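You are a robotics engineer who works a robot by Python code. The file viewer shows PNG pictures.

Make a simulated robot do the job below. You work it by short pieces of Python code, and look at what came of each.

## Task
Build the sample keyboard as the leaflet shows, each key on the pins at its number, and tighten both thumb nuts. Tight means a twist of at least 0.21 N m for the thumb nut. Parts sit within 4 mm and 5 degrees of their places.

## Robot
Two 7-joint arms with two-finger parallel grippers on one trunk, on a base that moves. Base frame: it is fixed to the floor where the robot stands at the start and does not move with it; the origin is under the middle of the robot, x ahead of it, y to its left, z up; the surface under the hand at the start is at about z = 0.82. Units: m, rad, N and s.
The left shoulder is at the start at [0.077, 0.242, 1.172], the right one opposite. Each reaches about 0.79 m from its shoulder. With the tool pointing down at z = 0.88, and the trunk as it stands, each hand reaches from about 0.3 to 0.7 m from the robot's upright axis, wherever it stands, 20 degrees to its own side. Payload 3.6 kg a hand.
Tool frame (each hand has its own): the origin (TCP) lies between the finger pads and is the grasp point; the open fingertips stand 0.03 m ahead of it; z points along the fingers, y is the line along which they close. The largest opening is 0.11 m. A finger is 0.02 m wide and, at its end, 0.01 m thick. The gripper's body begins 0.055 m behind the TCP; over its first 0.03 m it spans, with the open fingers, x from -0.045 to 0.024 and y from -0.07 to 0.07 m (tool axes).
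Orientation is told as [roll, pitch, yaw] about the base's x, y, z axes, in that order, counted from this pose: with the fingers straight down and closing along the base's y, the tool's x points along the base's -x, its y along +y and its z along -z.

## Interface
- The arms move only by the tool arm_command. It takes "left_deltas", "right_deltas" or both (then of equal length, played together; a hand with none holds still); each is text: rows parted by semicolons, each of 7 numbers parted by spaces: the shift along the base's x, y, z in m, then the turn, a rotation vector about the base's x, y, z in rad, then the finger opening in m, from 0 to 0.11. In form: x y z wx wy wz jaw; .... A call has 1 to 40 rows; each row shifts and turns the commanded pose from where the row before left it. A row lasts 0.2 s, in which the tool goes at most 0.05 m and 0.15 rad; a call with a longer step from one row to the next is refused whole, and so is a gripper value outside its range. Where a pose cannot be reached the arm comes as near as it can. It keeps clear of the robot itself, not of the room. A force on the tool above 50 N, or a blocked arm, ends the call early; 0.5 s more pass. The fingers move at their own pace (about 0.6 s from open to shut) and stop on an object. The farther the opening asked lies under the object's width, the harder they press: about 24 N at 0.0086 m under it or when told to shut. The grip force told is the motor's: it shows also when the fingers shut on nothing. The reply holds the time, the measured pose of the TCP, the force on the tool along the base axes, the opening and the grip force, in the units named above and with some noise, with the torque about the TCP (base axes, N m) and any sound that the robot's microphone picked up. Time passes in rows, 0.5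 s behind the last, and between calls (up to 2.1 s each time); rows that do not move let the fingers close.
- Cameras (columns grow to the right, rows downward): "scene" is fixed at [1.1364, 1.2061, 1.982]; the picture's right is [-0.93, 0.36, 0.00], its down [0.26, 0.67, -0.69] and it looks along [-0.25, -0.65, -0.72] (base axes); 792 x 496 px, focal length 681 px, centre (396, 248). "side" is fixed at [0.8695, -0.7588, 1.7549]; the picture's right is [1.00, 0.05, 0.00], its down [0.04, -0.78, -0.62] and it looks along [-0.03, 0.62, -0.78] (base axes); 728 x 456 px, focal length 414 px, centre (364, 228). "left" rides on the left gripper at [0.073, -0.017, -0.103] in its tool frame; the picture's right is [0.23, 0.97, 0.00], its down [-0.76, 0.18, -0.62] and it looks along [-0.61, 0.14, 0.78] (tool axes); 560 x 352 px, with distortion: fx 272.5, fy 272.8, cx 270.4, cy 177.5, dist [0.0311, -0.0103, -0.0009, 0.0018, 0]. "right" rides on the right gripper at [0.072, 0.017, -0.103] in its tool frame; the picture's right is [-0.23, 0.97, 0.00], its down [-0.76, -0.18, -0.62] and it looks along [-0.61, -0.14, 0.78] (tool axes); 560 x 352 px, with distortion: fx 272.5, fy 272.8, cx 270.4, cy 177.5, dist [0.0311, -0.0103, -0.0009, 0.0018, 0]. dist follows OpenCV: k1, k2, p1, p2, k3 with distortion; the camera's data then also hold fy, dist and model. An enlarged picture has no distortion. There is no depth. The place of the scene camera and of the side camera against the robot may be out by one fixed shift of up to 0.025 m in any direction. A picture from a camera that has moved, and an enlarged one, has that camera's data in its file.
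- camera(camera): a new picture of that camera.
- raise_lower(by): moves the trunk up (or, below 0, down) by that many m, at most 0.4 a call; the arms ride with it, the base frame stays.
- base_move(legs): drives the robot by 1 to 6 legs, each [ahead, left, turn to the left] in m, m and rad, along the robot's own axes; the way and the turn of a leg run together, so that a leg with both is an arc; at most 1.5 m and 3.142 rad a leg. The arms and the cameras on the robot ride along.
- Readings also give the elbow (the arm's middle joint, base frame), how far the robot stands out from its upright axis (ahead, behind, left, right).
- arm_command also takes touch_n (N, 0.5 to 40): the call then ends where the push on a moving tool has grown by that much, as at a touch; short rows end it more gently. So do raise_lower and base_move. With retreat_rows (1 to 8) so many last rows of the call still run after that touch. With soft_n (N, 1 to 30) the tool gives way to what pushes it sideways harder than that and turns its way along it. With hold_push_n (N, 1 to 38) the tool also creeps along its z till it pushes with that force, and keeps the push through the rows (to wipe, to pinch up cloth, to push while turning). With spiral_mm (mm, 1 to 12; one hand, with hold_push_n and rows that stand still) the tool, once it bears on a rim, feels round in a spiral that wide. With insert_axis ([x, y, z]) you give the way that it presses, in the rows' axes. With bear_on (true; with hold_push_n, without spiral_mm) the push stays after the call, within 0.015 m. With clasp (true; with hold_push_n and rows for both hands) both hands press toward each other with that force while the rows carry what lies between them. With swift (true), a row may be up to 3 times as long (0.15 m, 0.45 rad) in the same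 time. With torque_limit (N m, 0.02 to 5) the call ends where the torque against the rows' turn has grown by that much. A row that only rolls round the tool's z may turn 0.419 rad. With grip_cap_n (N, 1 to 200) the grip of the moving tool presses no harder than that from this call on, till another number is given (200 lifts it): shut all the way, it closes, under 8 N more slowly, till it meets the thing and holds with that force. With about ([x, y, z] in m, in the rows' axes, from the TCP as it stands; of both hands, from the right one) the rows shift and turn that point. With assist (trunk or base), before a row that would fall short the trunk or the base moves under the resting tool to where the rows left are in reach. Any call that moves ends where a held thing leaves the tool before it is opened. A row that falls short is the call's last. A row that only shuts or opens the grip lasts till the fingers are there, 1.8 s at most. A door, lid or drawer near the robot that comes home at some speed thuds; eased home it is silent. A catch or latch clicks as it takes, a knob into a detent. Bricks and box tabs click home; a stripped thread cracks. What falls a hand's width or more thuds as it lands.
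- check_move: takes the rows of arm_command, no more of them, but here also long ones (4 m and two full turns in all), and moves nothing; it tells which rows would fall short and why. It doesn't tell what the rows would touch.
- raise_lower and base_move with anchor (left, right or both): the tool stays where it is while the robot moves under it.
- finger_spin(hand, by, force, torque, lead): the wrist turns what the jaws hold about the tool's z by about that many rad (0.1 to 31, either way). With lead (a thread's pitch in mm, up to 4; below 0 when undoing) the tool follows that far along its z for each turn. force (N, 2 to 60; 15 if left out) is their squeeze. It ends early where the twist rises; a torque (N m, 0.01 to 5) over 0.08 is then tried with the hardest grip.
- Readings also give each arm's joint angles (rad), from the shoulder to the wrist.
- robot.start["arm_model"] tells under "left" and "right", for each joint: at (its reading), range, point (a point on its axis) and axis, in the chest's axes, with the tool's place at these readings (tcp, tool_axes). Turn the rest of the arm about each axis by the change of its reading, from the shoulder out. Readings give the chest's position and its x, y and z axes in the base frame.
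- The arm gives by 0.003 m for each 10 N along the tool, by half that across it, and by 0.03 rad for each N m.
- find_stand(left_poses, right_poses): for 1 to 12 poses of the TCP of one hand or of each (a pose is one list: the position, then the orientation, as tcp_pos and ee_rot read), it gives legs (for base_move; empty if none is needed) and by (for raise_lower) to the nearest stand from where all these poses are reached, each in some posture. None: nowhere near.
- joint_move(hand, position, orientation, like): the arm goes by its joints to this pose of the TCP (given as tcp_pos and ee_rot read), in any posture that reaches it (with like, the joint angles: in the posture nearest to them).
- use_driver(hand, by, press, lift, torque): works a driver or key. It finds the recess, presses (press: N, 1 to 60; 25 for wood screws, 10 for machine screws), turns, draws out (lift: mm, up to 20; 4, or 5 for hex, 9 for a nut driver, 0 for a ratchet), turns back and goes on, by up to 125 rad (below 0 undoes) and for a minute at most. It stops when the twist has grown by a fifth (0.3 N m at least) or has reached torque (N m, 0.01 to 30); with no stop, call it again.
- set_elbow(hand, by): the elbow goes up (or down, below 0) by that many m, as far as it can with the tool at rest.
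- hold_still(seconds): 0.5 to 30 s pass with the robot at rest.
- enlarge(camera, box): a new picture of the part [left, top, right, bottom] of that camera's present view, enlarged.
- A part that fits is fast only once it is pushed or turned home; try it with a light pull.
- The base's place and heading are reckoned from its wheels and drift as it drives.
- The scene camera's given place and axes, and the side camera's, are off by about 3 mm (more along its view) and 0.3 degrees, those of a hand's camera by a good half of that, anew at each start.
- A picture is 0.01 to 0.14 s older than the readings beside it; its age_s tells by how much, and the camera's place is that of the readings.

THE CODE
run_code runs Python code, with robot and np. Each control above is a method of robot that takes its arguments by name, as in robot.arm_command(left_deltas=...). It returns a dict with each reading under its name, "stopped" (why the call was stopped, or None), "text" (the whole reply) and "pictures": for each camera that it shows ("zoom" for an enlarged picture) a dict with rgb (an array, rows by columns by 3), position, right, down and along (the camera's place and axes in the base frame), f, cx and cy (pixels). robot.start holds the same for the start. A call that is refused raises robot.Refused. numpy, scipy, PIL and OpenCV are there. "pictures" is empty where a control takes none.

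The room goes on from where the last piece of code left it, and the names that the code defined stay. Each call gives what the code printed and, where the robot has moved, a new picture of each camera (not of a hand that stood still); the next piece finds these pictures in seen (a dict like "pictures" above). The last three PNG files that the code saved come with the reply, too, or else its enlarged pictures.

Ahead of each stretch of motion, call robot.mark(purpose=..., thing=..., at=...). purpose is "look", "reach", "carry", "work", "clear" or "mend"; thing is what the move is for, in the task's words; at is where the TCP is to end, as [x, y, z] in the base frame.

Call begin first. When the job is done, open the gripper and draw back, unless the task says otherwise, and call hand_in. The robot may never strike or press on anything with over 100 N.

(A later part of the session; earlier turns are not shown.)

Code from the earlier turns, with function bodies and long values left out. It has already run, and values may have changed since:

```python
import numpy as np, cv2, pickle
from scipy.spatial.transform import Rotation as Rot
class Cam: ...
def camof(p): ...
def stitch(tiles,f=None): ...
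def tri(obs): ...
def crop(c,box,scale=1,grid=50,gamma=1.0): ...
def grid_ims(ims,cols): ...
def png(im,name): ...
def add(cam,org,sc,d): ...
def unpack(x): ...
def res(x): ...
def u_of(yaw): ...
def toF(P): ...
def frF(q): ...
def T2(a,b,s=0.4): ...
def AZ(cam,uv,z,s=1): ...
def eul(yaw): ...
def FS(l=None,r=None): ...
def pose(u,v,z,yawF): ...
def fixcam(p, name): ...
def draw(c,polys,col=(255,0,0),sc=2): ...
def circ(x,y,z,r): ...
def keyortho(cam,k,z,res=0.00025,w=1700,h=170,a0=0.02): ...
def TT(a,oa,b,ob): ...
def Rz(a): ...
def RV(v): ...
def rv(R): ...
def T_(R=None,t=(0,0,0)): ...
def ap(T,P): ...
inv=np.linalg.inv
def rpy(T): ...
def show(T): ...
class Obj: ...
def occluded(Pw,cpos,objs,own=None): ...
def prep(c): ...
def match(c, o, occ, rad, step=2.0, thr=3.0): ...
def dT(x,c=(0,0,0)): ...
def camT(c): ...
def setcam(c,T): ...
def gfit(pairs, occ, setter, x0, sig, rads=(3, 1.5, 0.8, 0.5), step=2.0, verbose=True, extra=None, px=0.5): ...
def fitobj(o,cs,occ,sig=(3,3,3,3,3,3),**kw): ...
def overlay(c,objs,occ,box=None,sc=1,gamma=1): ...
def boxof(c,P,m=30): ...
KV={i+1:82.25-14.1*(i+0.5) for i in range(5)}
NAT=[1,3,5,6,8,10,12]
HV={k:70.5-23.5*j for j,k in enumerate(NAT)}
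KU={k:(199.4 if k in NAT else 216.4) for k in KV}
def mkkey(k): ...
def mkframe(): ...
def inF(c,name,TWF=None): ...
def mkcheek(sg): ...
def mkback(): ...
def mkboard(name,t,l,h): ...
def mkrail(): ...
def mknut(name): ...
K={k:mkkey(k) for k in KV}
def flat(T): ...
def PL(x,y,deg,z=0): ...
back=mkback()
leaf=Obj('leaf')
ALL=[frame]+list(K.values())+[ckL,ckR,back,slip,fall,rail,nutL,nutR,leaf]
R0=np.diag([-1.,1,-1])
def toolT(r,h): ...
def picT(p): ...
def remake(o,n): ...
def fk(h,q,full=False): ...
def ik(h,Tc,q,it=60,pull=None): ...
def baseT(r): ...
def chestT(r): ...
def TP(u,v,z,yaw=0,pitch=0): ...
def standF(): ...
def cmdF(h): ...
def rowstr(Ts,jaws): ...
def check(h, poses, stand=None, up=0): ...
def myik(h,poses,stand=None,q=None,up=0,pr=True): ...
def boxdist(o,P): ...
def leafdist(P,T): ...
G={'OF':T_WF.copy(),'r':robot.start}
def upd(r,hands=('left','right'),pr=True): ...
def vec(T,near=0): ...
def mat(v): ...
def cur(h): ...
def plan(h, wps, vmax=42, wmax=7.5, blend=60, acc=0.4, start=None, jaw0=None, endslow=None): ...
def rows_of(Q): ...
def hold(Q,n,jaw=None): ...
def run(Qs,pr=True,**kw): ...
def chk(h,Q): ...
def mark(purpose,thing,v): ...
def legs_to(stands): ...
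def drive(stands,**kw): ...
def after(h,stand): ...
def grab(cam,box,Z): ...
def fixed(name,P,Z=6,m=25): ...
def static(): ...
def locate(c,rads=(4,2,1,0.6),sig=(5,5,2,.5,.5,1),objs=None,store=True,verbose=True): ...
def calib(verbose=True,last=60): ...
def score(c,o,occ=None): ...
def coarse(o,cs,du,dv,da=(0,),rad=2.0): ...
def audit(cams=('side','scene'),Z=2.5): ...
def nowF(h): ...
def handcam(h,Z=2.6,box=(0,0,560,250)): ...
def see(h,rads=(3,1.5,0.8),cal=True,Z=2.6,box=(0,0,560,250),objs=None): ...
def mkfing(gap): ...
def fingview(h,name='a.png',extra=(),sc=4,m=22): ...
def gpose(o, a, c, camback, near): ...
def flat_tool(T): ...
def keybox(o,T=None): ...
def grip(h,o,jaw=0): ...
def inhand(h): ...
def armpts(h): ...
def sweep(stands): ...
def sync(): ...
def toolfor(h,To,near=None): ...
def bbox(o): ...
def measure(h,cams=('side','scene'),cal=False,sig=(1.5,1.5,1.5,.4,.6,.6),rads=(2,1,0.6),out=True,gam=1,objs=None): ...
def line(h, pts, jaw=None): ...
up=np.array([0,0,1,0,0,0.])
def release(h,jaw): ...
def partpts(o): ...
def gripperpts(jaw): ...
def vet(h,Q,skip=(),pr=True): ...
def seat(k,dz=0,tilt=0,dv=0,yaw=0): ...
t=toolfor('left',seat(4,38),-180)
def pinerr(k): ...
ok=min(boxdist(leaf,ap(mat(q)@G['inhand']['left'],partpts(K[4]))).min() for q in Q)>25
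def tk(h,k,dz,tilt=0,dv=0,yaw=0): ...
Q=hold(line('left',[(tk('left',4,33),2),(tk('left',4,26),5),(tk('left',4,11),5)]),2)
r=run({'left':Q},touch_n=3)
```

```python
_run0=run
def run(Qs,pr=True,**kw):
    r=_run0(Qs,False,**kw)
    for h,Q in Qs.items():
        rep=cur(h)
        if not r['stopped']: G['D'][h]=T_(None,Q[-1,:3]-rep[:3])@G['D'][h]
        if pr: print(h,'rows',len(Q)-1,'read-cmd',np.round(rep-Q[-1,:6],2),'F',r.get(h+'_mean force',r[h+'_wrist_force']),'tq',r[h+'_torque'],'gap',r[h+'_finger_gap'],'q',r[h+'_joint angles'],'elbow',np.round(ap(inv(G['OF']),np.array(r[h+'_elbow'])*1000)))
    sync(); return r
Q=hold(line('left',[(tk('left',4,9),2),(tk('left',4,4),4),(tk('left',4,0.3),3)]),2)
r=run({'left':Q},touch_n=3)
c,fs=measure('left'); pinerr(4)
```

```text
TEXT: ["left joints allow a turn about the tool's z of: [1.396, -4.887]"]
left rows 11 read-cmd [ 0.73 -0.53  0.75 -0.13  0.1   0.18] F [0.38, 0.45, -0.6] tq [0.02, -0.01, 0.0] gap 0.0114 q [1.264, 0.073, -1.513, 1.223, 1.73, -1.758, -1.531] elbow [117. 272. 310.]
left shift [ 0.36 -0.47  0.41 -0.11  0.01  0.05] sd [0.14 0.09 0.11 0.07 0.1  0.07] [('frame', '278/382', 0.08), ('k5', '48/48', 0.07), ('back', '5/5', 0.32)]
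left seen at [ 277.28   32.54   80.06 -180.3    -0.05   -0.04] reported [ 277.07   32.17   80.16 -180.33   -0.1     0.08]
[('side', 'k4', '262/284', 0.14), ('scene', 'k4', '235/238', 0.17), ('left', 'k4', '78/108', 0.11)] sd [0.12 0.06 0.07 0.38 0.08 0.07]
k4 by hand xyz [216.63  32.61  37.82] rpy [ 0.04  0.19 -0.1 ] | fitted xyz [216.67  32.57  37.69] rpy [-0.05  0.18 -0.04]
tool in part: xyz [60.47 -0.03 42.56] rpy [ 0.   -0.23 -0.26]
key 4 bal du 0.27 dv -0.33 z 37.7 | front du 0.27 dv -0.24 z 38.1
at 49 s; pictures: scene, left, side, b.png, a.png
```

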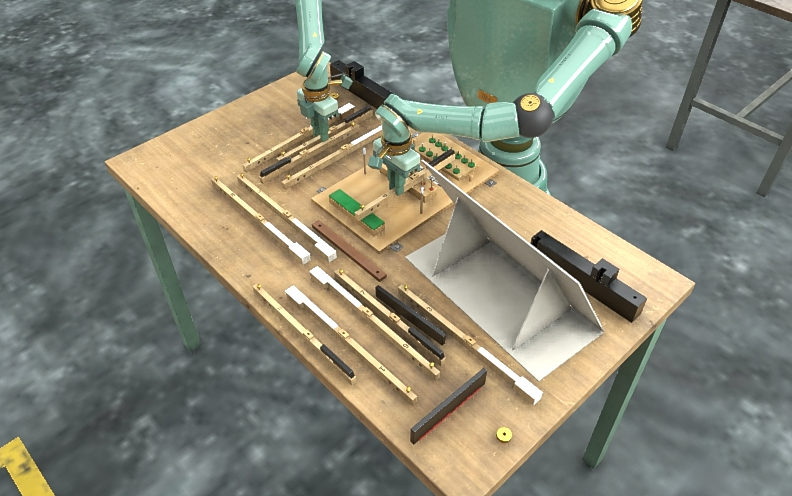

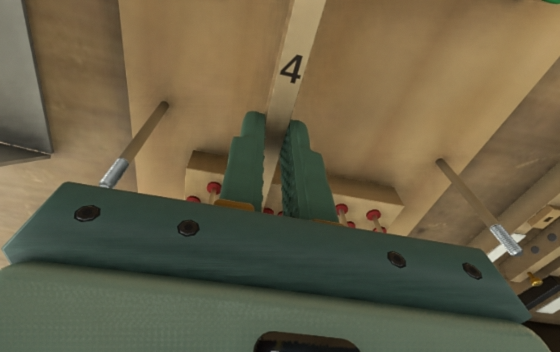

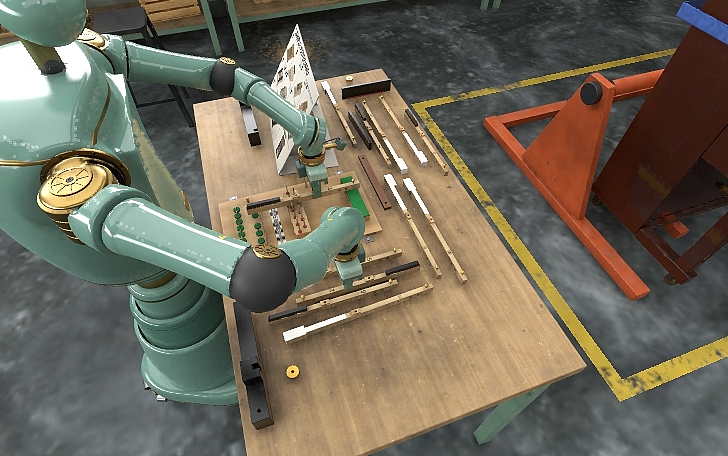

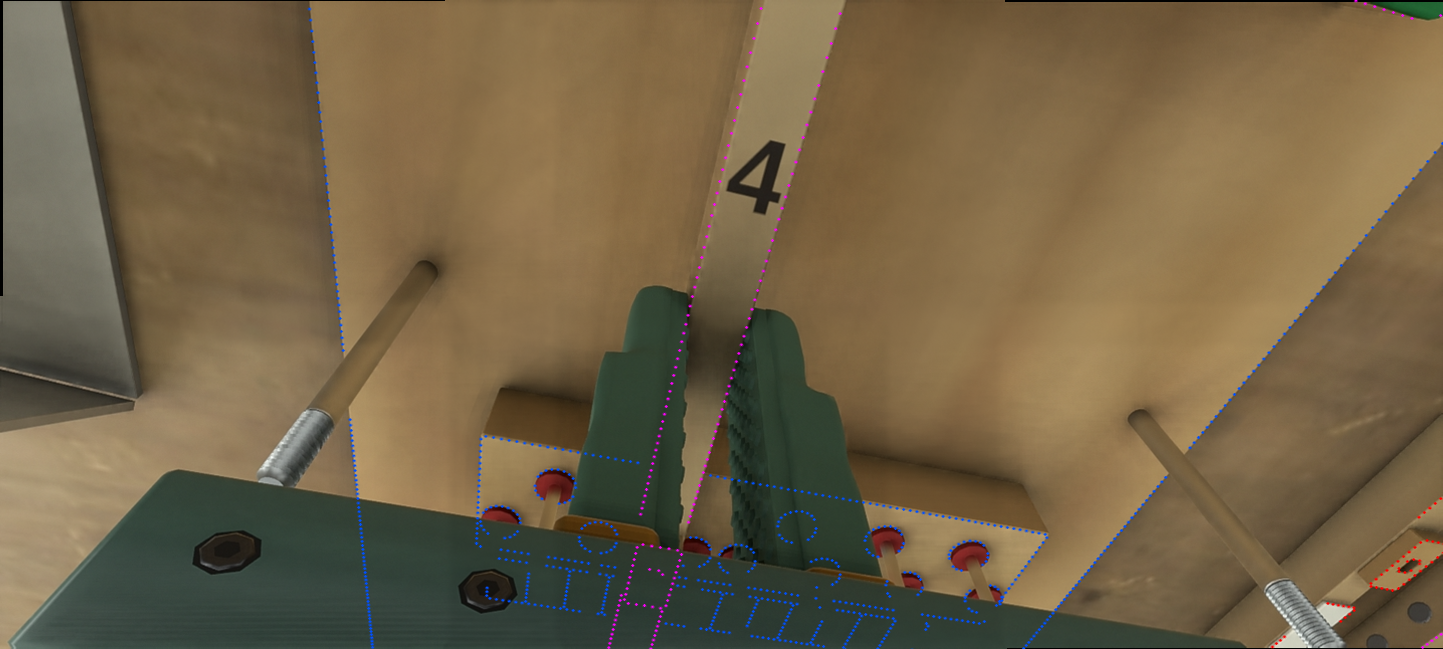

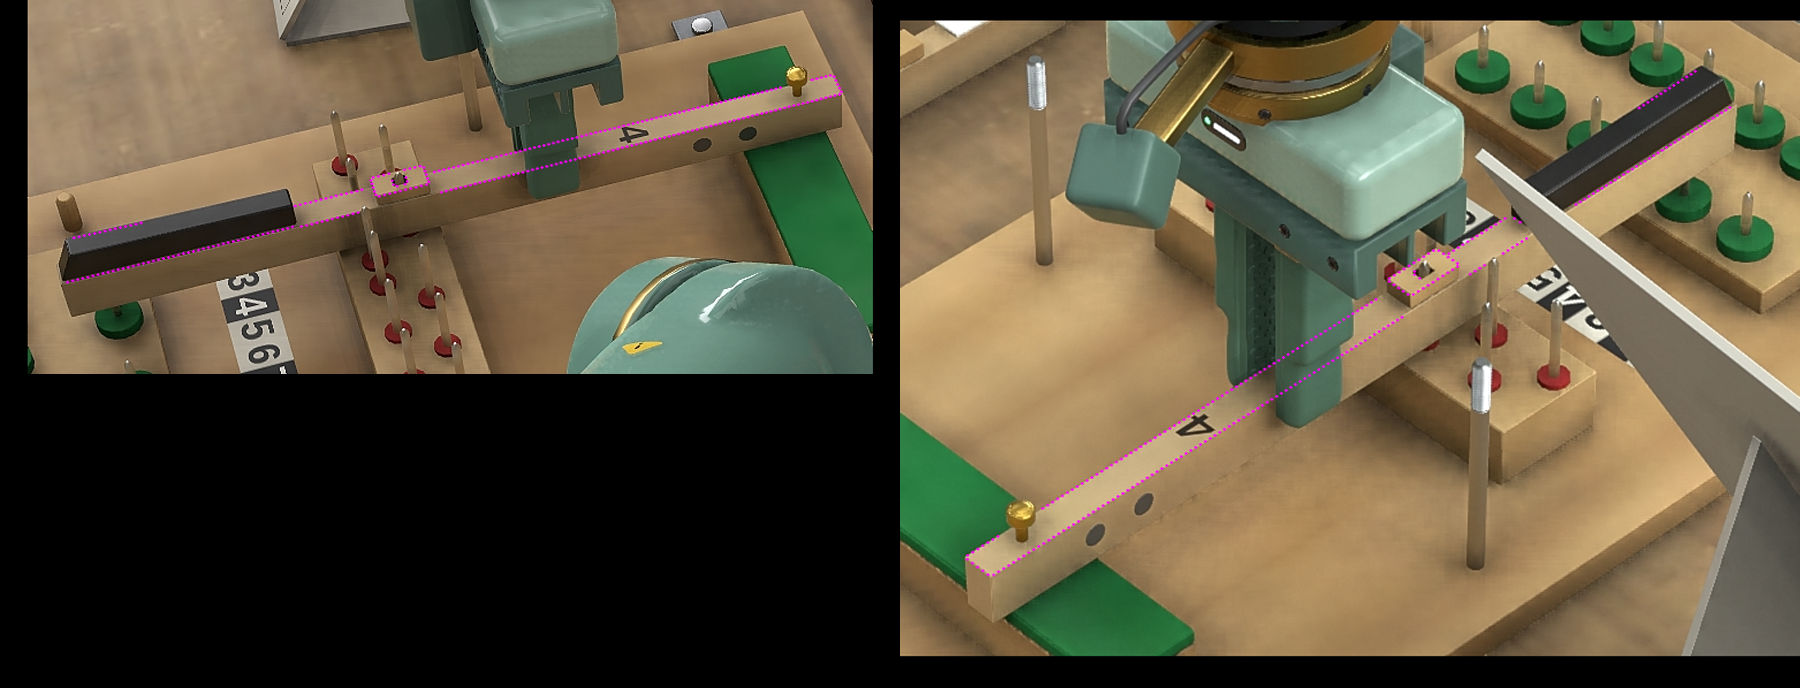

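```python
def letgo(h,jaw):
    v=cur(h); r=run({h:hold(np.r_[v,G['jaw'][h]][None],1,jaw)},pr=False); return release(h,jaw)
def checkkey(k,cams=('side','scene'),name='a.png'):
    o=K[k]; fs=[fixed(n,keybox(o)) for n in cams]
    fitobj(o,fs,ALL,sig=(1.5,1.5,2,1.5,2,1),rads=(2,1,.6)); print(show(o.T)); pinerr(k)
    if name: png(grid_ims([overlay(c,[o],ALL,boxof(c,bbox(o),60),1) for c in fs],2),name)
    return fs
v=cur('left'); park=np.array([100,330,330,-100,0,0.])
mark('clear','key 4',park)
letgo('left',20); K[4].T=seat(4)
Q=plan('left',[(v+110*up+[-10,0,0,0,0,0],24),([160,150,280,-140],30),(park,30)],blend=70); vet('left',Q)
r=run({'left':Q})
fs=checkkey(4)
```

```text
TEXT: ["left joints allow a turn about the tool's z of: [1.396, -4.887]"]
arm-leaf 66 66 67 71 78 91 86 93 109 121 135 150 166 182 198 208 212
grip-obj 4k4 5k4 28k4 50frame 70frame 91frame 110frame 127frame 146frame 167frame 190frame 214frame 239frame 242ckL 244ckL 246ckL 248ckL
every row is in reach j7 [-1.53 -0.08] j4 [1.23 2.31]
TEXT: ["left joints allow a turn about the tool's z of: [3.316, -3.316]"]
left rows 16 read-cmd [-0.85 -0.5   0.58 -0.23 -0.02 -0.18] F [0.3, -1.1, -0.4] tq [0.0, -0.01, 0.01] gap 0.0296 q [2.087, 1.272, -1.7, 2.321, 2.555, -2.077, -0.073] elbow [-86. 547. 481.]
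[('side', 'k4', '287/290', 0.05), ('scene', 'k4', '272/274', 0.07)] sd [0.13 0.2  0.08 0.86 0.08 0.07]
xyz [216.33  32.49  36.89] rpy [-0.39 -0.05 -0.07]
key 4 bal du -0.07 dv -0.41 z 36.9 | front du -0.07 dv -0.26 z 36.8
at 53 s; pictures: scene, left, side, a.png
```

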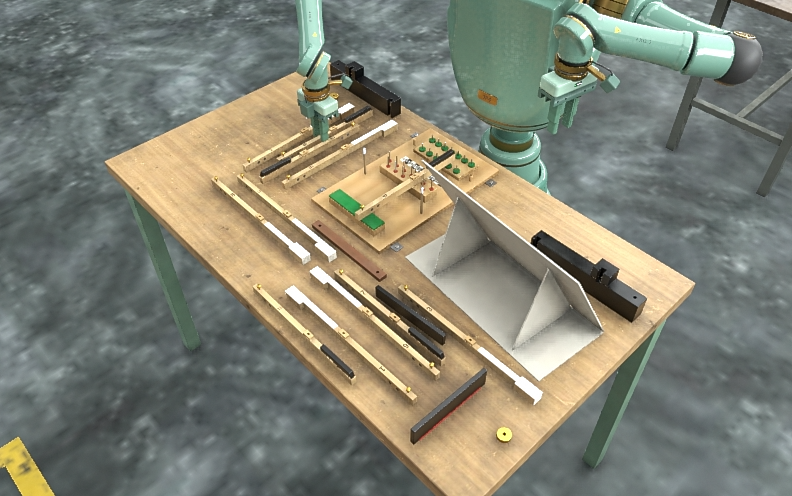

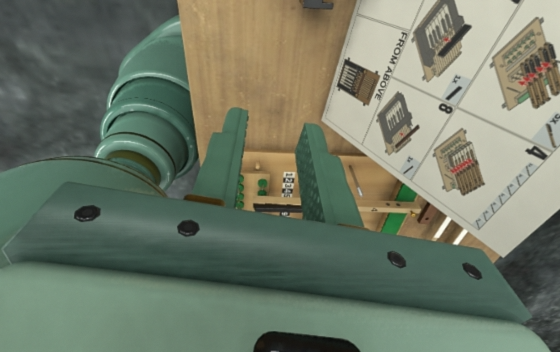

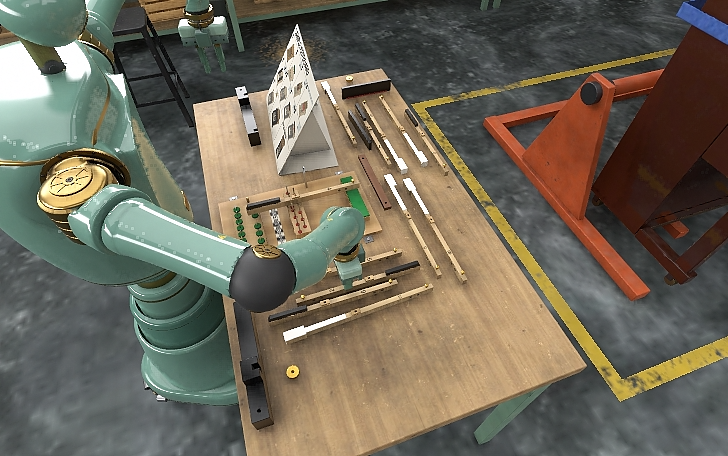

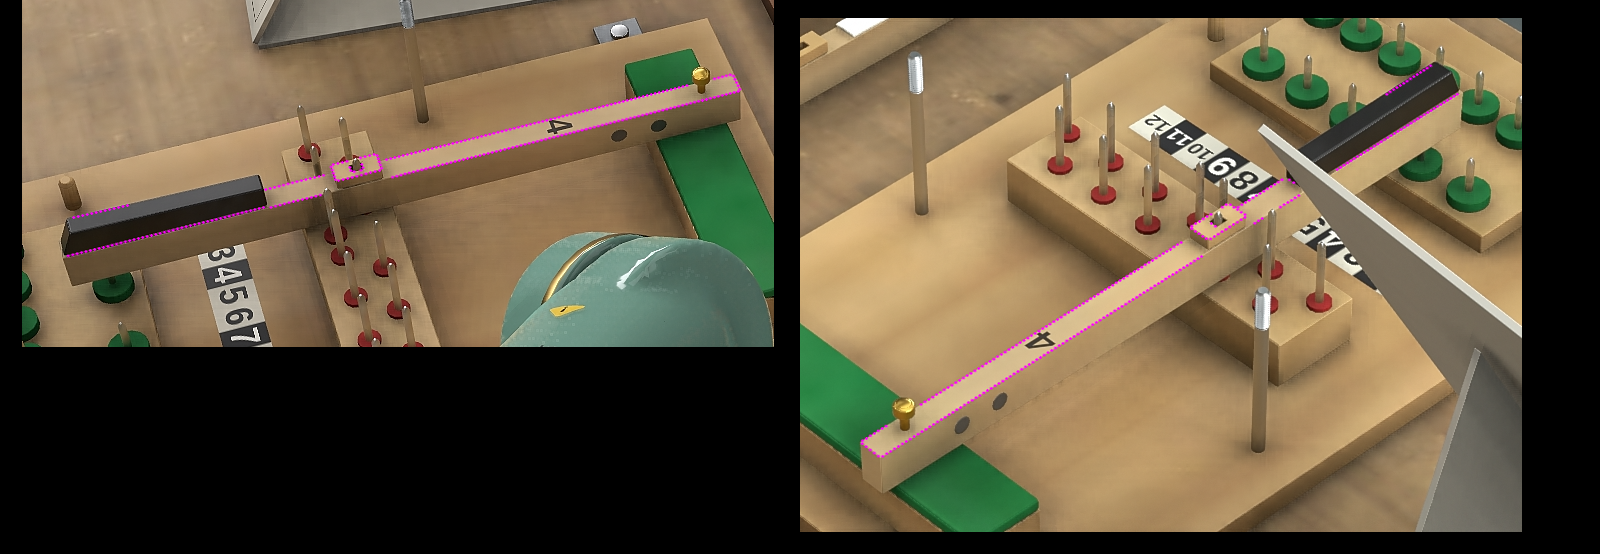

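```python
def resid(c,o):
    m=match(c,o,ALL,2.0,2.0)
    if m is None or len(m['P'])==0: return (0,0,9)
    return len(m['P']),m['tot'],round(float(np.median(abs(np.sum((c.proj(ap(o.T,m['P']))-m['q'])*m['n'],1))*m['dep']/c.f)),2)
def descend(h,o,g,jaw=20,dv=(0,0)):
    c=see(h,cal=False); n,tot,e=resid(c,o); print(o.name,'match',n,tot,e)
    assert n>0.7*tot and n>20 and e<0.4,'part not where expected'
    g=g+np.r_[dv,0,0,0,0]; v=cur(h); d=v[2]-g[2]
    Q=hold(line(h,[(g+0.72*d*up,1),(g+0.25*d*up,2),(g,2)],jaw),1)
    r=run({h:Q}); c=see(h,cal=False); n,tot,e=resid(c,o); print('match',n,tot,e,'err',np.round(cur(h)-g,2))
    assert n>0.7*tot and n>20 and e<0.4,'part not where expected'
    return c
g=gpose(K[2],60,40.5,True,0)
mark('reach','key 2',g)
c=descend('right',K[2],g,19,(0,0.4))
grip('right',K[2]); print(inhand('right'))
def recentre(h):
    # the jaws centre a key and square it
    Tg=G['inhand'][h]; s=Tg[0,0]>0; F=inv(Rz(np.pi if s else 0)@R0); T=inv(Tg)@T_(F)
    e=Rot.from_matrix(T[:3,:3]).as_euler('xyz'); T=T_(RV([0,e[1],0]),[T[0,3],0,T[2,3]]); G['inhand'][h]=inv(T@inv(T_(F))); sync()
recentre('right')
t=toolfor('right',seat(2,37),-180); v=cur('right'); print(t)
Q=hold(plan('right',[(v+110*up+[0,0,0,-3,0,0],0),([285,-150,175,-95],0),([280,30,170,-172],0),(t+25*up,0),(t,0)],blend=45,endslow=0.25),3); vet('right',Q)
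```

```text
right shift [ 0.39  0.3  -0.16  0.09  0.01  0.03] sd [0.07 0.04 0.07 0.06 0.09 0.05] [('frame', '83/91', 0.03), ('k2', '118/119', 0.05), ('k5', '147/156', 0.09), ('k9', '111/111', 0.04), ('k10', '138/141', 0.12), ('back', '3/3', 0.34), ('rail', '6/6', 0.21)]
right seen at [ 268.3  -268.95   71.26    0.17   -0.22    0.02] reported [ 267.9  -269.18   71.6     0.16   -0.16   -0.03]
k2 match 118 119 0.05
TEXT: ["right joints allow a turn about the tool's z of: [6.109, -0.524]"]
right rows 6 read-cmd [-1.08  1.16 -1.41  0.13 -0.16  0.13] F [0.2, 0.2, 0.2] tq [-0.03, 0.01, 0.02] gap 0.0188 q [1.588, 0.874, -2.147, 1.66, -1.997, 1.108, -2.517] elbow [ 109. -434.  400.]
right shift [ 0.65  0.93 -0.23 -0.02  0.02  0.05] sd [0.07 0.04 0.07 0.07 0.1  0.06] [('frame', '36/39', 0.03), ('k2', '105/105', 0.04), ('k5', '116/117', 0.12), ('k9', '85/91', 0.05), ('k10', '135/139', 0.09)]
right seen at [ 269.55 -266.56   40.26    0.15   -0.17    0.15] reported [ 267.44 -266.53   39.43    0.12   -0.09    0.09]
match 105 105 0.05 err [ 0.66  0.95 -0.24  0.16 -0.17  0.15]
TEXT: ["right joints allow a turn about the tool's z of: [6.109, -0.524]"]
gap 0.0111 24.0 F [-0.2, -0.3, 0.2]
tool in part: xyz [59.34 -1.35 40.26] rpy [ 0.17 -0.15  0.16]
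[ 275.7446   61.1     114.1611 -180.       -0.       -0.148 ]
arm-leaf 366 365 365 364 358 349 341 334 327 321 316 301 286 272 259 247 234 219 204 189 176 164 153 143 124 104 85 63 45 40 39 39 39 39
grip-obj 7k9 7k9 27k9 68k9 99k5 101k5 103k5 104k5 105k5 99frame 93frame 87frame 83frame 78frame 72frame 65frame 58frame 52frame 50frame 49frame 51frame 56frame 62frame 71frame 83frame 84k4 76frame 52frame 27frame 22frame 20frame 20frame 20frame 20frame
part-leaf 453 452 450 448 436 412 387 362 338 315 293 273 255 239 226 215 204 191 180 172 167 164 164 163 162 161 152 137 124 121 122 122 122 122
part-obj 18k9 18k9 18k9 45k9 75k9 79k9 80k9 82k9 81frame 65frame 49frame 38frame 32frame 34frame 36frame 40frame 44frame 44frame 42frame 39frame 38frame 37frame 42frame 54frame 59k4 58k4 56k4 46k4 29k4 14frame 8frame 8frame 8frame 8frame
part-chest 245 244 242 237 228 220 216 214 214 218 225 235 247 261 277 293 308 311 300 277 245 213 183 155 132 115 104 102 104 106 107 107 107 107
every row is in reach j7 [-2.52  0.81] j4 [1.29 1.83]
at 55 s; pictures: scene, right, side, 436_zoom.png, 437_zoom.png, 438_zoom.png
```

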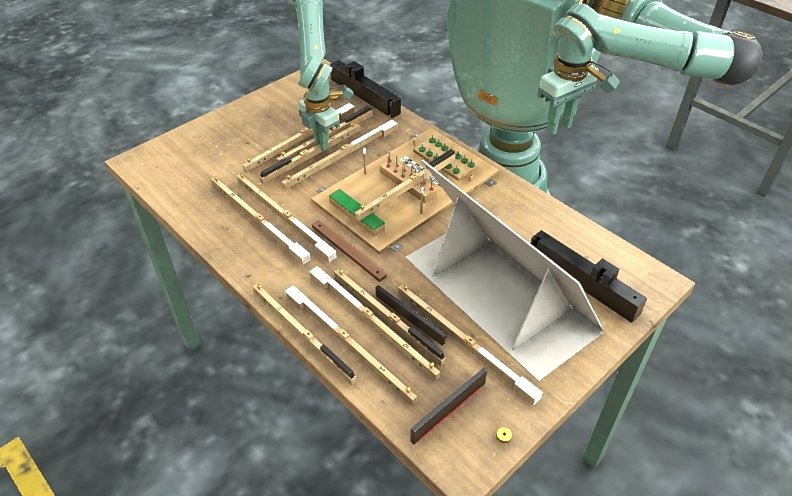

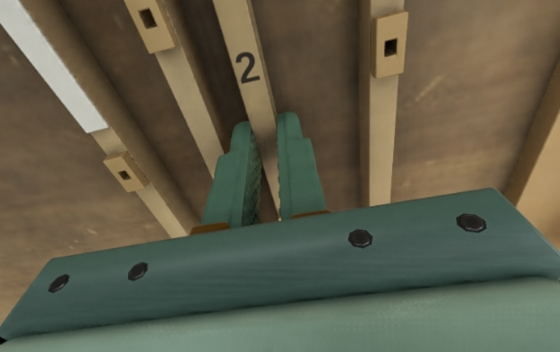

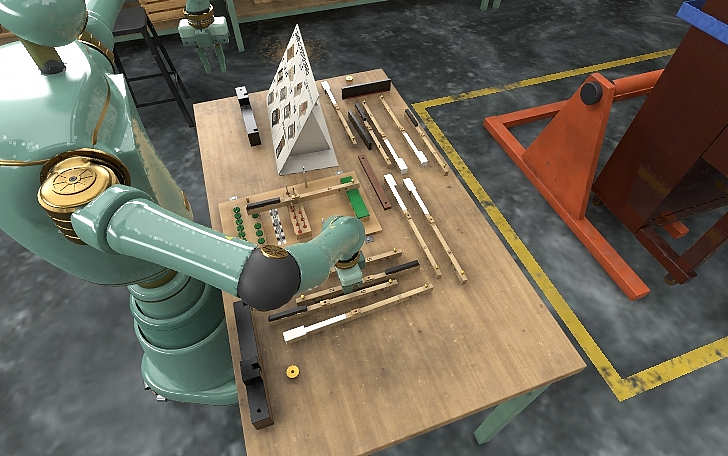

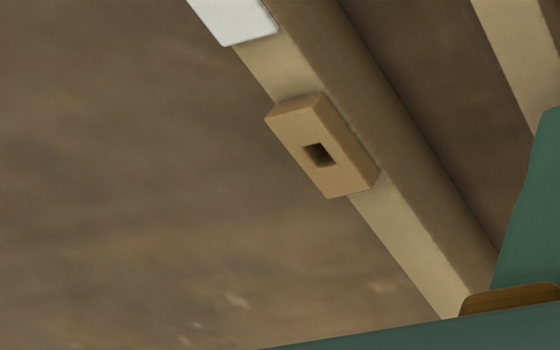

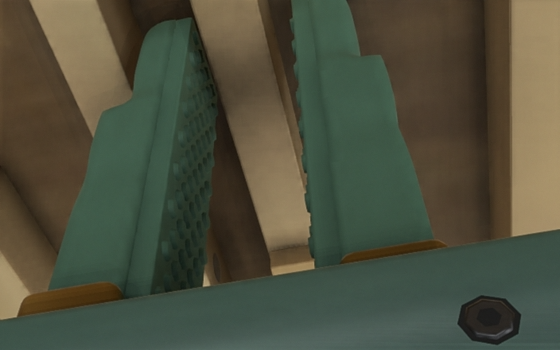

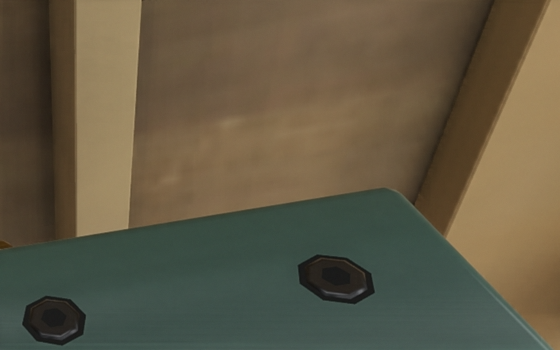

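```python
mark('carry','key 2',t-37*up); r=run({'right':Q})
c,fs=measure('right',cal=True); pinerr(2)
```

```text
TEXT: ["right joints allow a turn about the tool's z of: [2.443, -3.84]"]
right rows 33 read-cmd [ 1.18 -0.22 -1.25  0.17 -0.31  0.  ] F [-0.05, -0.14, -0.46] tq [0.02, 0.03, 0.06] gap 0.0111 q [1.459, 0.099, -1.698, 1.304, -2.234, 1.651, 0.824] elbow [ 176. -208.  363.]
right shift [-1.08 -0.85 -0.9  -0.09 -0.08 -0.08] sd [0.16 0.06 0.13 0.07 0.09 0.07] [('frame', '509/549', 0.07), ('k4', '101/119', 0.11), ('k5', '8/9', 0.12), ('ckL', '5/5', 0.34)]
X left [ 0.45 -0.99 -1.12  0.09 -0.12  0.08] right [-0.86  0.74  3.51 -0.23  0.11  0.02] OF xyz [449.49 -92.97 820.35] rpy [-0.   -0.   22.42]
   right 2 [ 0.14  0.02 -0.7   0.19 -0.01  0.01]
right seen at [ 274.68   60.31  113.3  -179.86   -0.31   -0.19] reported [ 274.75   60.25  112.52 -179.85   -0.23   -0.2 ]
[('side', 'k2', '113/211', 0.03), ('scene', 'k2', '221/228', 0.11), ('right', 'k2', '62/72', 0.03)] sd [0.13 0.08 0.1  0.38 0.11 0.11]
k2 by hand xyz [215.36  59.95  73.  ] rpy [-0.31 -0.04  0.14] | fitted xyz [214.9   59.77  73.17] rpy [-0.34 -0.05  0.12]
tool in part: xyz [59.82  0.17 40.08] rpy [ 0.04 -0.14  0.02]
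key 2 bal du -1.50 dv -1.33 z 73.2 | front du -1.50 dv -1.58 z 73.1
at 62 s; pictures: scene, right, side, b.png, a.png
```

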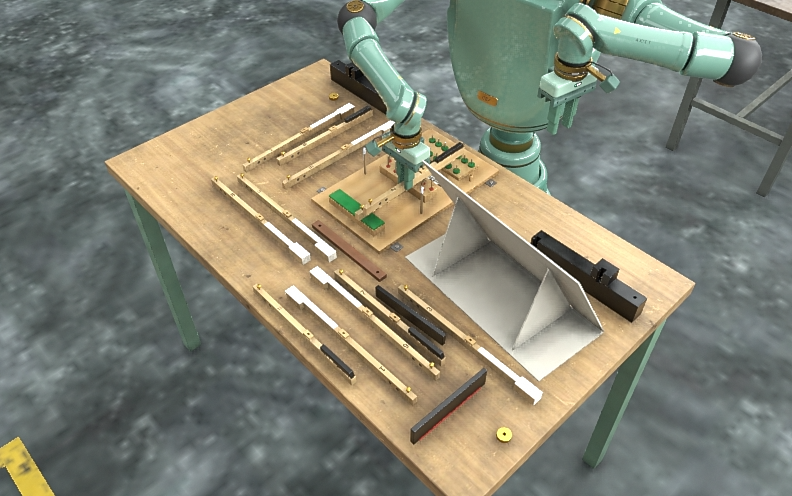

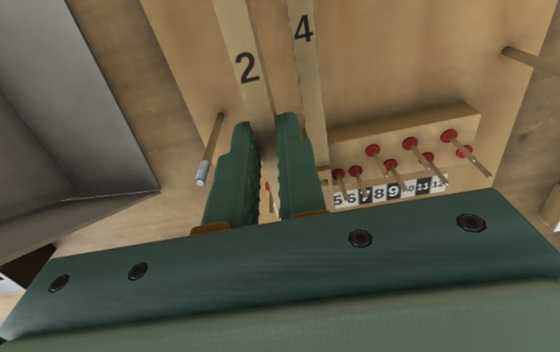

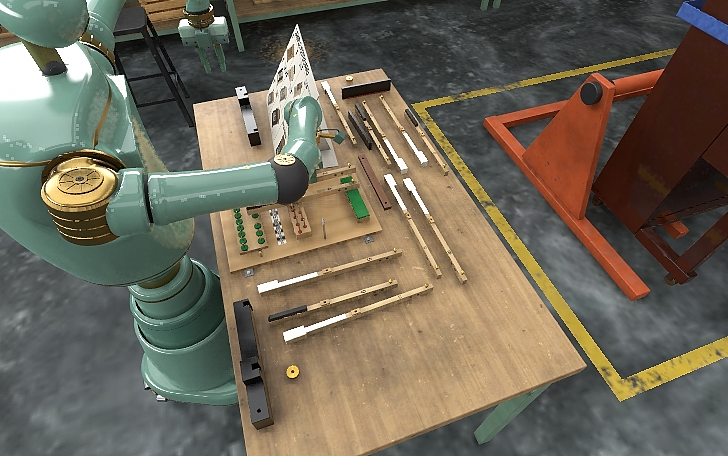

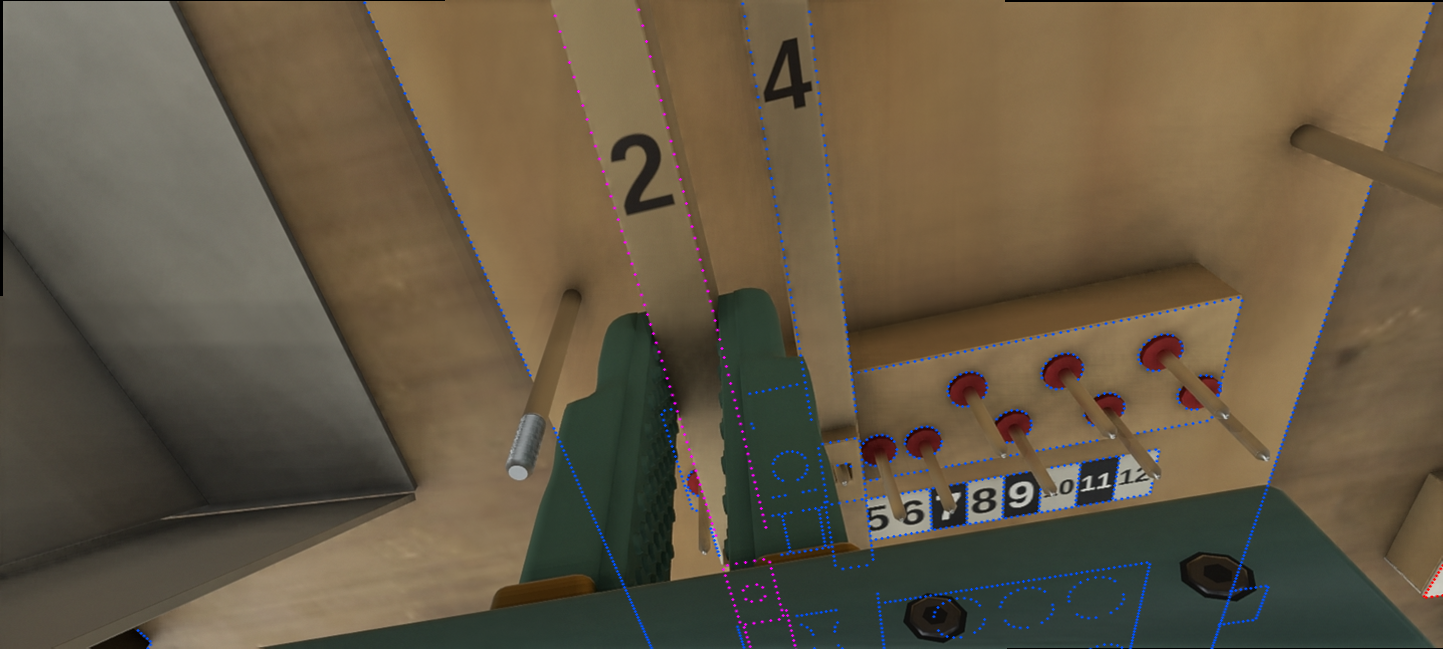

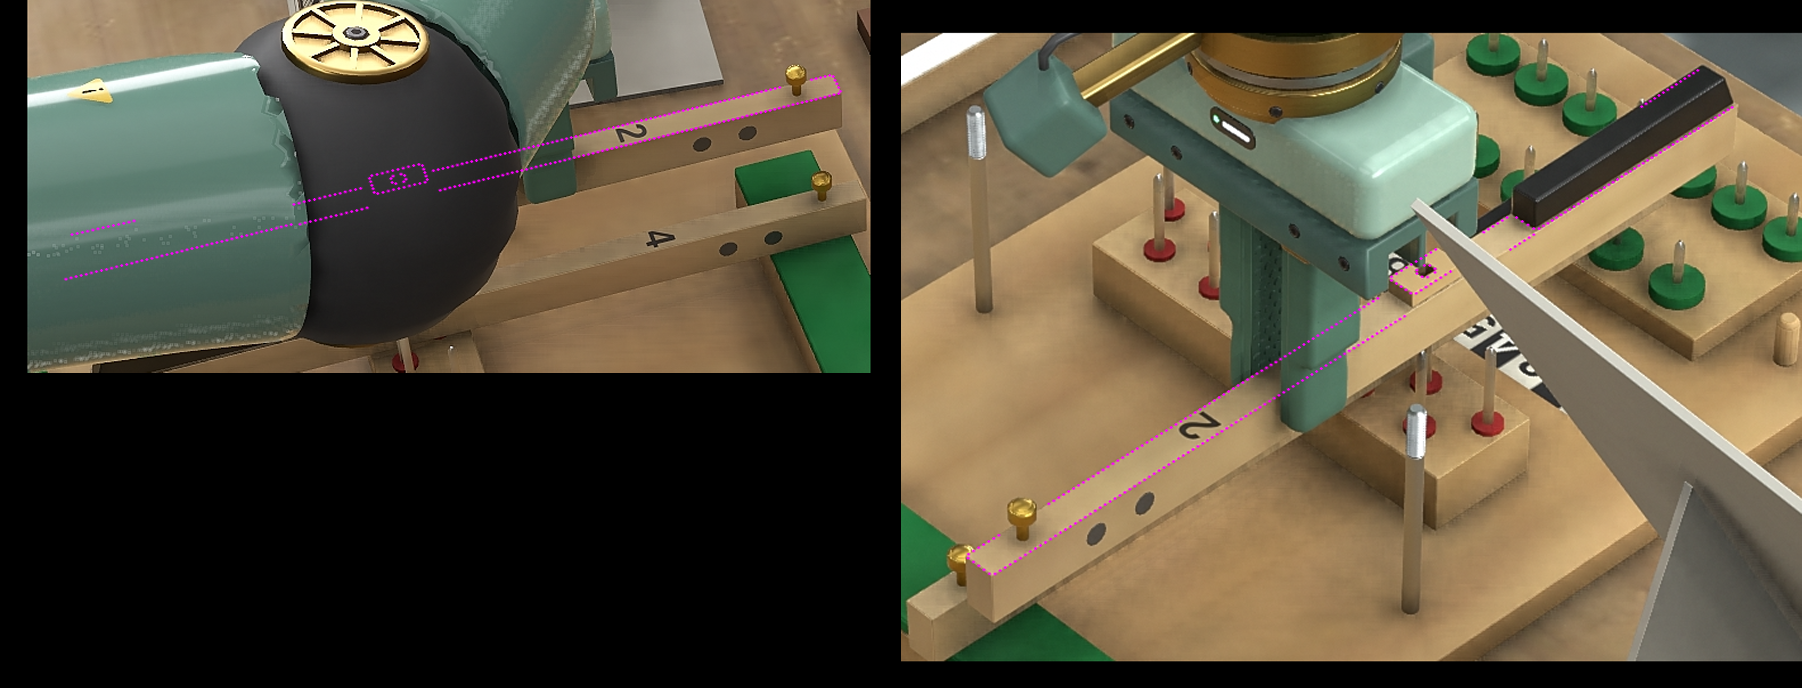

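```python
def insert_sharp(h,k):
    Q=hold(line(h,[(tk(h,k,33),2),(tk(h,k,27),4),(tk(h,k,9),5),(tk(h,k,4),3),(tk(h,k,0.2),2)]),1)
    mark('work','key %d'%k,tk(h,k,0)); r=run({h:Q},touch_n=3)
    c,fs=measure(h); pinerr(k); return r
r=insert_sharp('right',2)
```

```text
STOPPED: stopped in row 13 (right hand): the force on the tool changed by as much as was asked; the commanded pose now lies on the row's line, as far along as the tool got
TEXT: ["right joints allow a turn about the tool's z of: [2.443, -3.84]", "stopped in row 13 (right hand): the force on the tool changed by as much as was asked; the commanded pose now lies on the row's line, as far along as the tool got"]
right rows 17 read-cmd [-0.11  1.07  8.47  0.07 -0.07  0.16] F [-0.1, -2.2, -1.1] tq [0.0, -0.08, 0.05] gap 0.0111 q [1.405, 0.077, -1.71, 1.243, -2.246, 1.599, 0.817] elbow [ 172. -201.  346.]
right shift [ 0.01  0.   -0.42 -0.03 -0.03  0.05] sd [0.17 0.05 0.12 0.06 0.11 0.07] [('frame', '343/373', 0.11), ('k4', '113/116', 0.05)]
right seen at [ 276.1    62.36   85.23 -179.88   -0.05    0.01] reported [ 276.19   62.32   84.87 -179.89    0.04    0.01]
[('side', 'k2', '110/212', 0.05), ('scene', 'k2', '211/220', 0.13), ('right', 'k2', '71/72', 0.02)] sd [0.14 0.07 0.1  0.39 0.13 0.11]
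k2 by hand xyz [216.18  62.03  45.3 ] rpy [-0.08  0.14  0.1 ] | fitted xyz [215.82  61.71  45.29] rpy [-0.13  0.11  0.39]
tool in part: xyz [60.21  0.15 40.05] rpy [ 0.08 -0.1  -0.27]
key 2 bal du -0.58 dv 0.61 z 45.3 | front du -0.58 dv -0.21 z 45.5
at 65 s; pictures: scene, right, side, b.png, a.png
```

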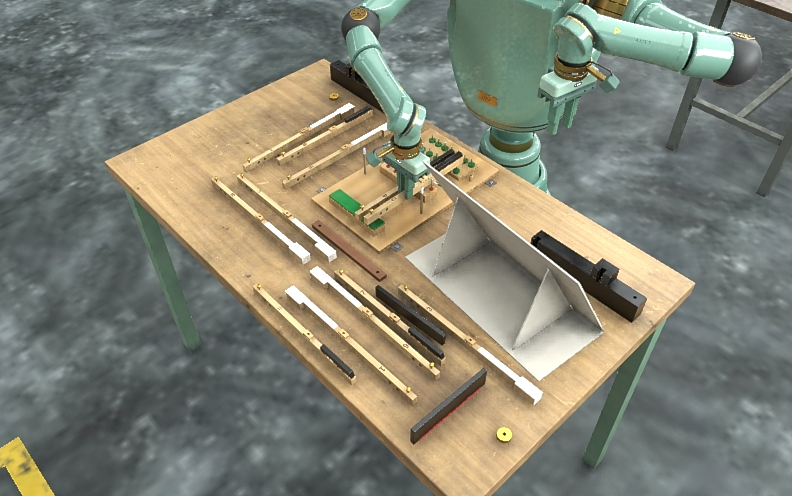

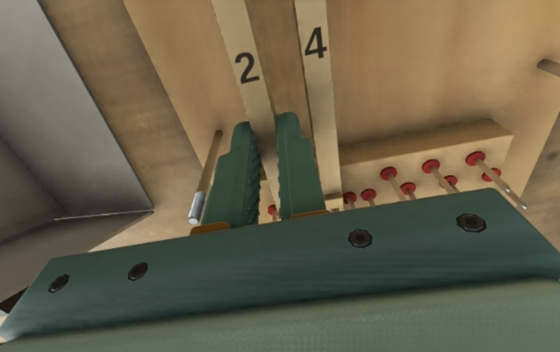

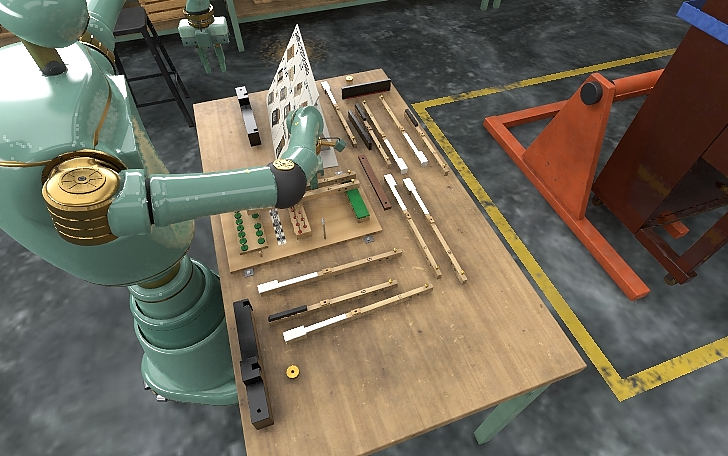

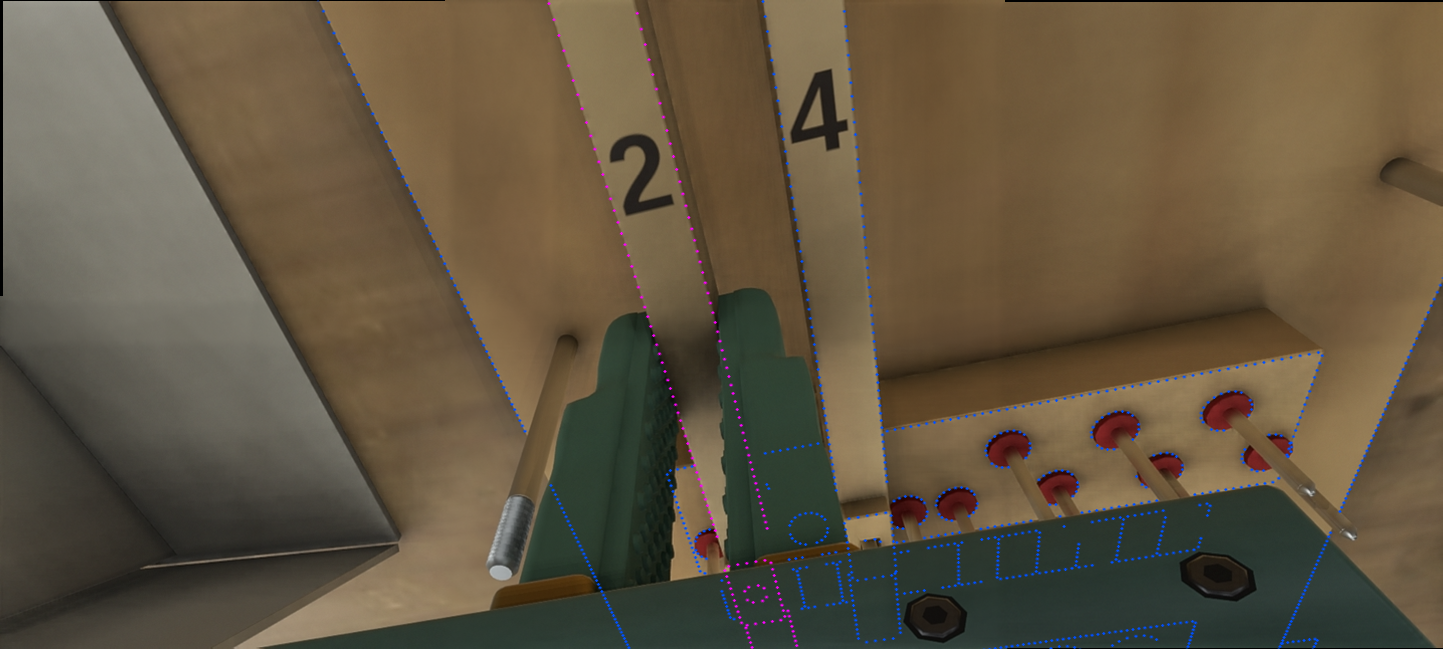

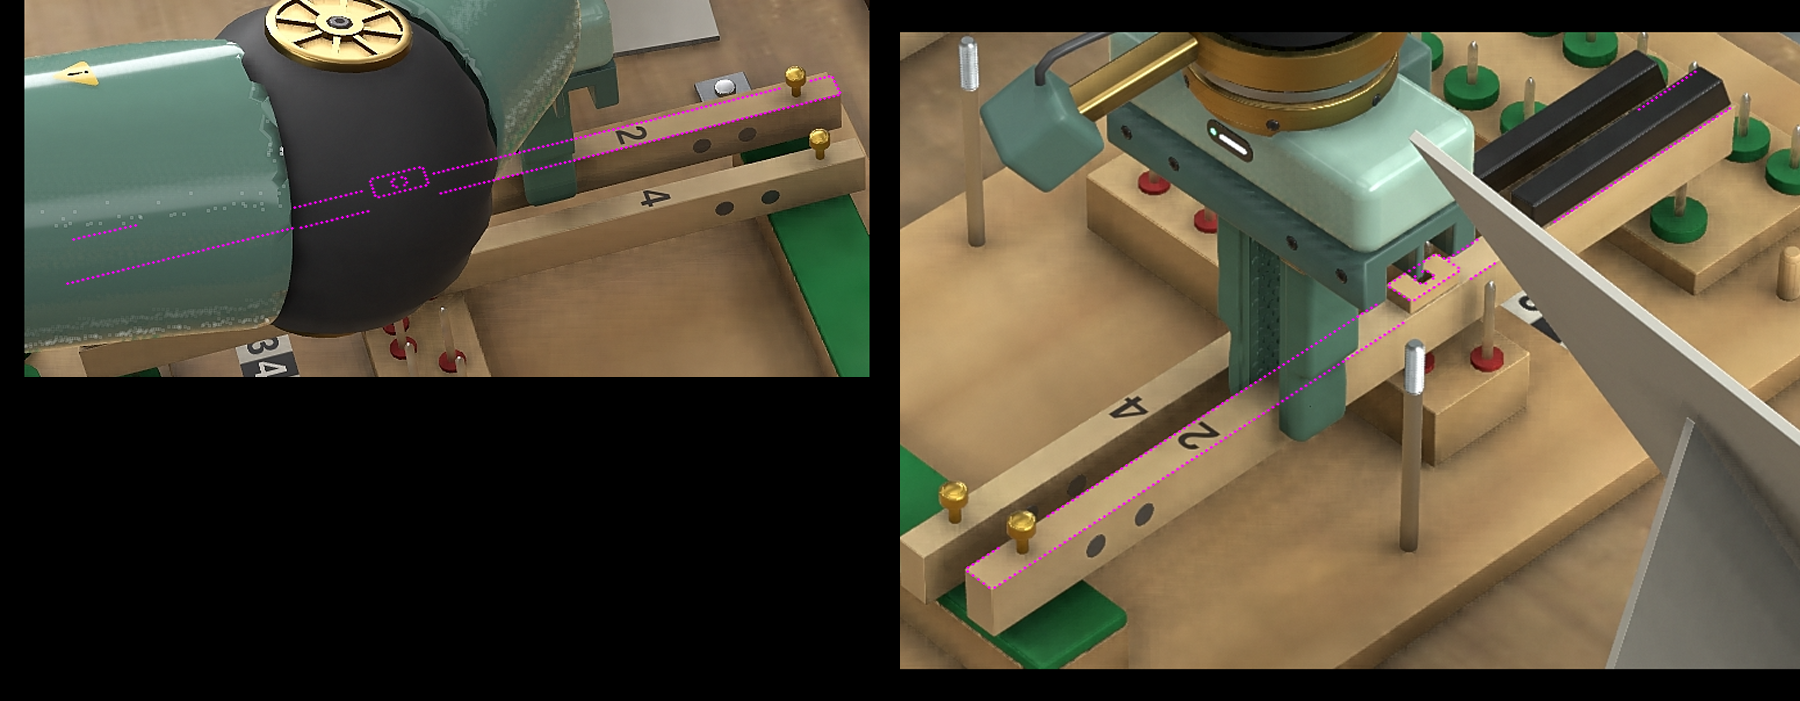

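```python
h='right';k=2
recentre(h); pinerr(2)
Q=hold(line(h,[(tk(h,k,7.5),2),(tk(h,k,4),3),(tk(h,k,0.2),2)]),1); r=run({h:Q},touch_n=5)
c,fs=measure(h); pinerr(k)
```

```text
key 2 bal du -0.58 dv 1.10 z 45.3 | front du -0.58 dv 0.84 z 45.5
TEXT: ["right joints allow a turn about the tool's z of: [2.443, -3.84]"]
right rows 8 read-cmd [-0.46 -0.13  0.44 -0.38 -0.11  0.09] F [1.0, 0.4, -1.7] tq [0.04, -0.02, 0.01] gap 0.0111 q [1.391, 0.075, -1.714, 1.232, -2.251, 1.587, 0.826] elbow [ 171. -197.  341.]
right shift [-0.76 -0.02  0.49  0.02 -0.01  0.02] sd [0.18 0.05 0.12 0.07 0.11 0.08] [('frame', '295/338', 0.09), ('k4', '98/102', 0.05)]
right seen at [ 275.84   61.07   77.64 -180.37   -0.1    -0.01] reported [ 276.24   60.94   77.24 -180.39   -0.02    0.  ]
[('side', 'k2', '120/206', 0.02), ('scene', 'k2', '205/213', 0.12), ('right', 'k2', '74/76', 0.02)] sd [0.18 0.07 0.1  0.39 0.13 0.11]
k2 by hand xyz [215.57  61.39  37.68] rpy [-0.1   0.08 -0.37] | fitted xyz [215.9   60.89  37.67] rpy [-0.15  0.04 -0.1 ]
tool in part: xyz [59.91  0.18 40.01] rpy [ 0.05 -0.05 -0.27]
key 2 bal du -0.50 dv -0.21 z 37.7 | front du -0.50 dv -0.00 z 37.8
at 67 s; pictures: scene, right, side, b.png, a.png
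```

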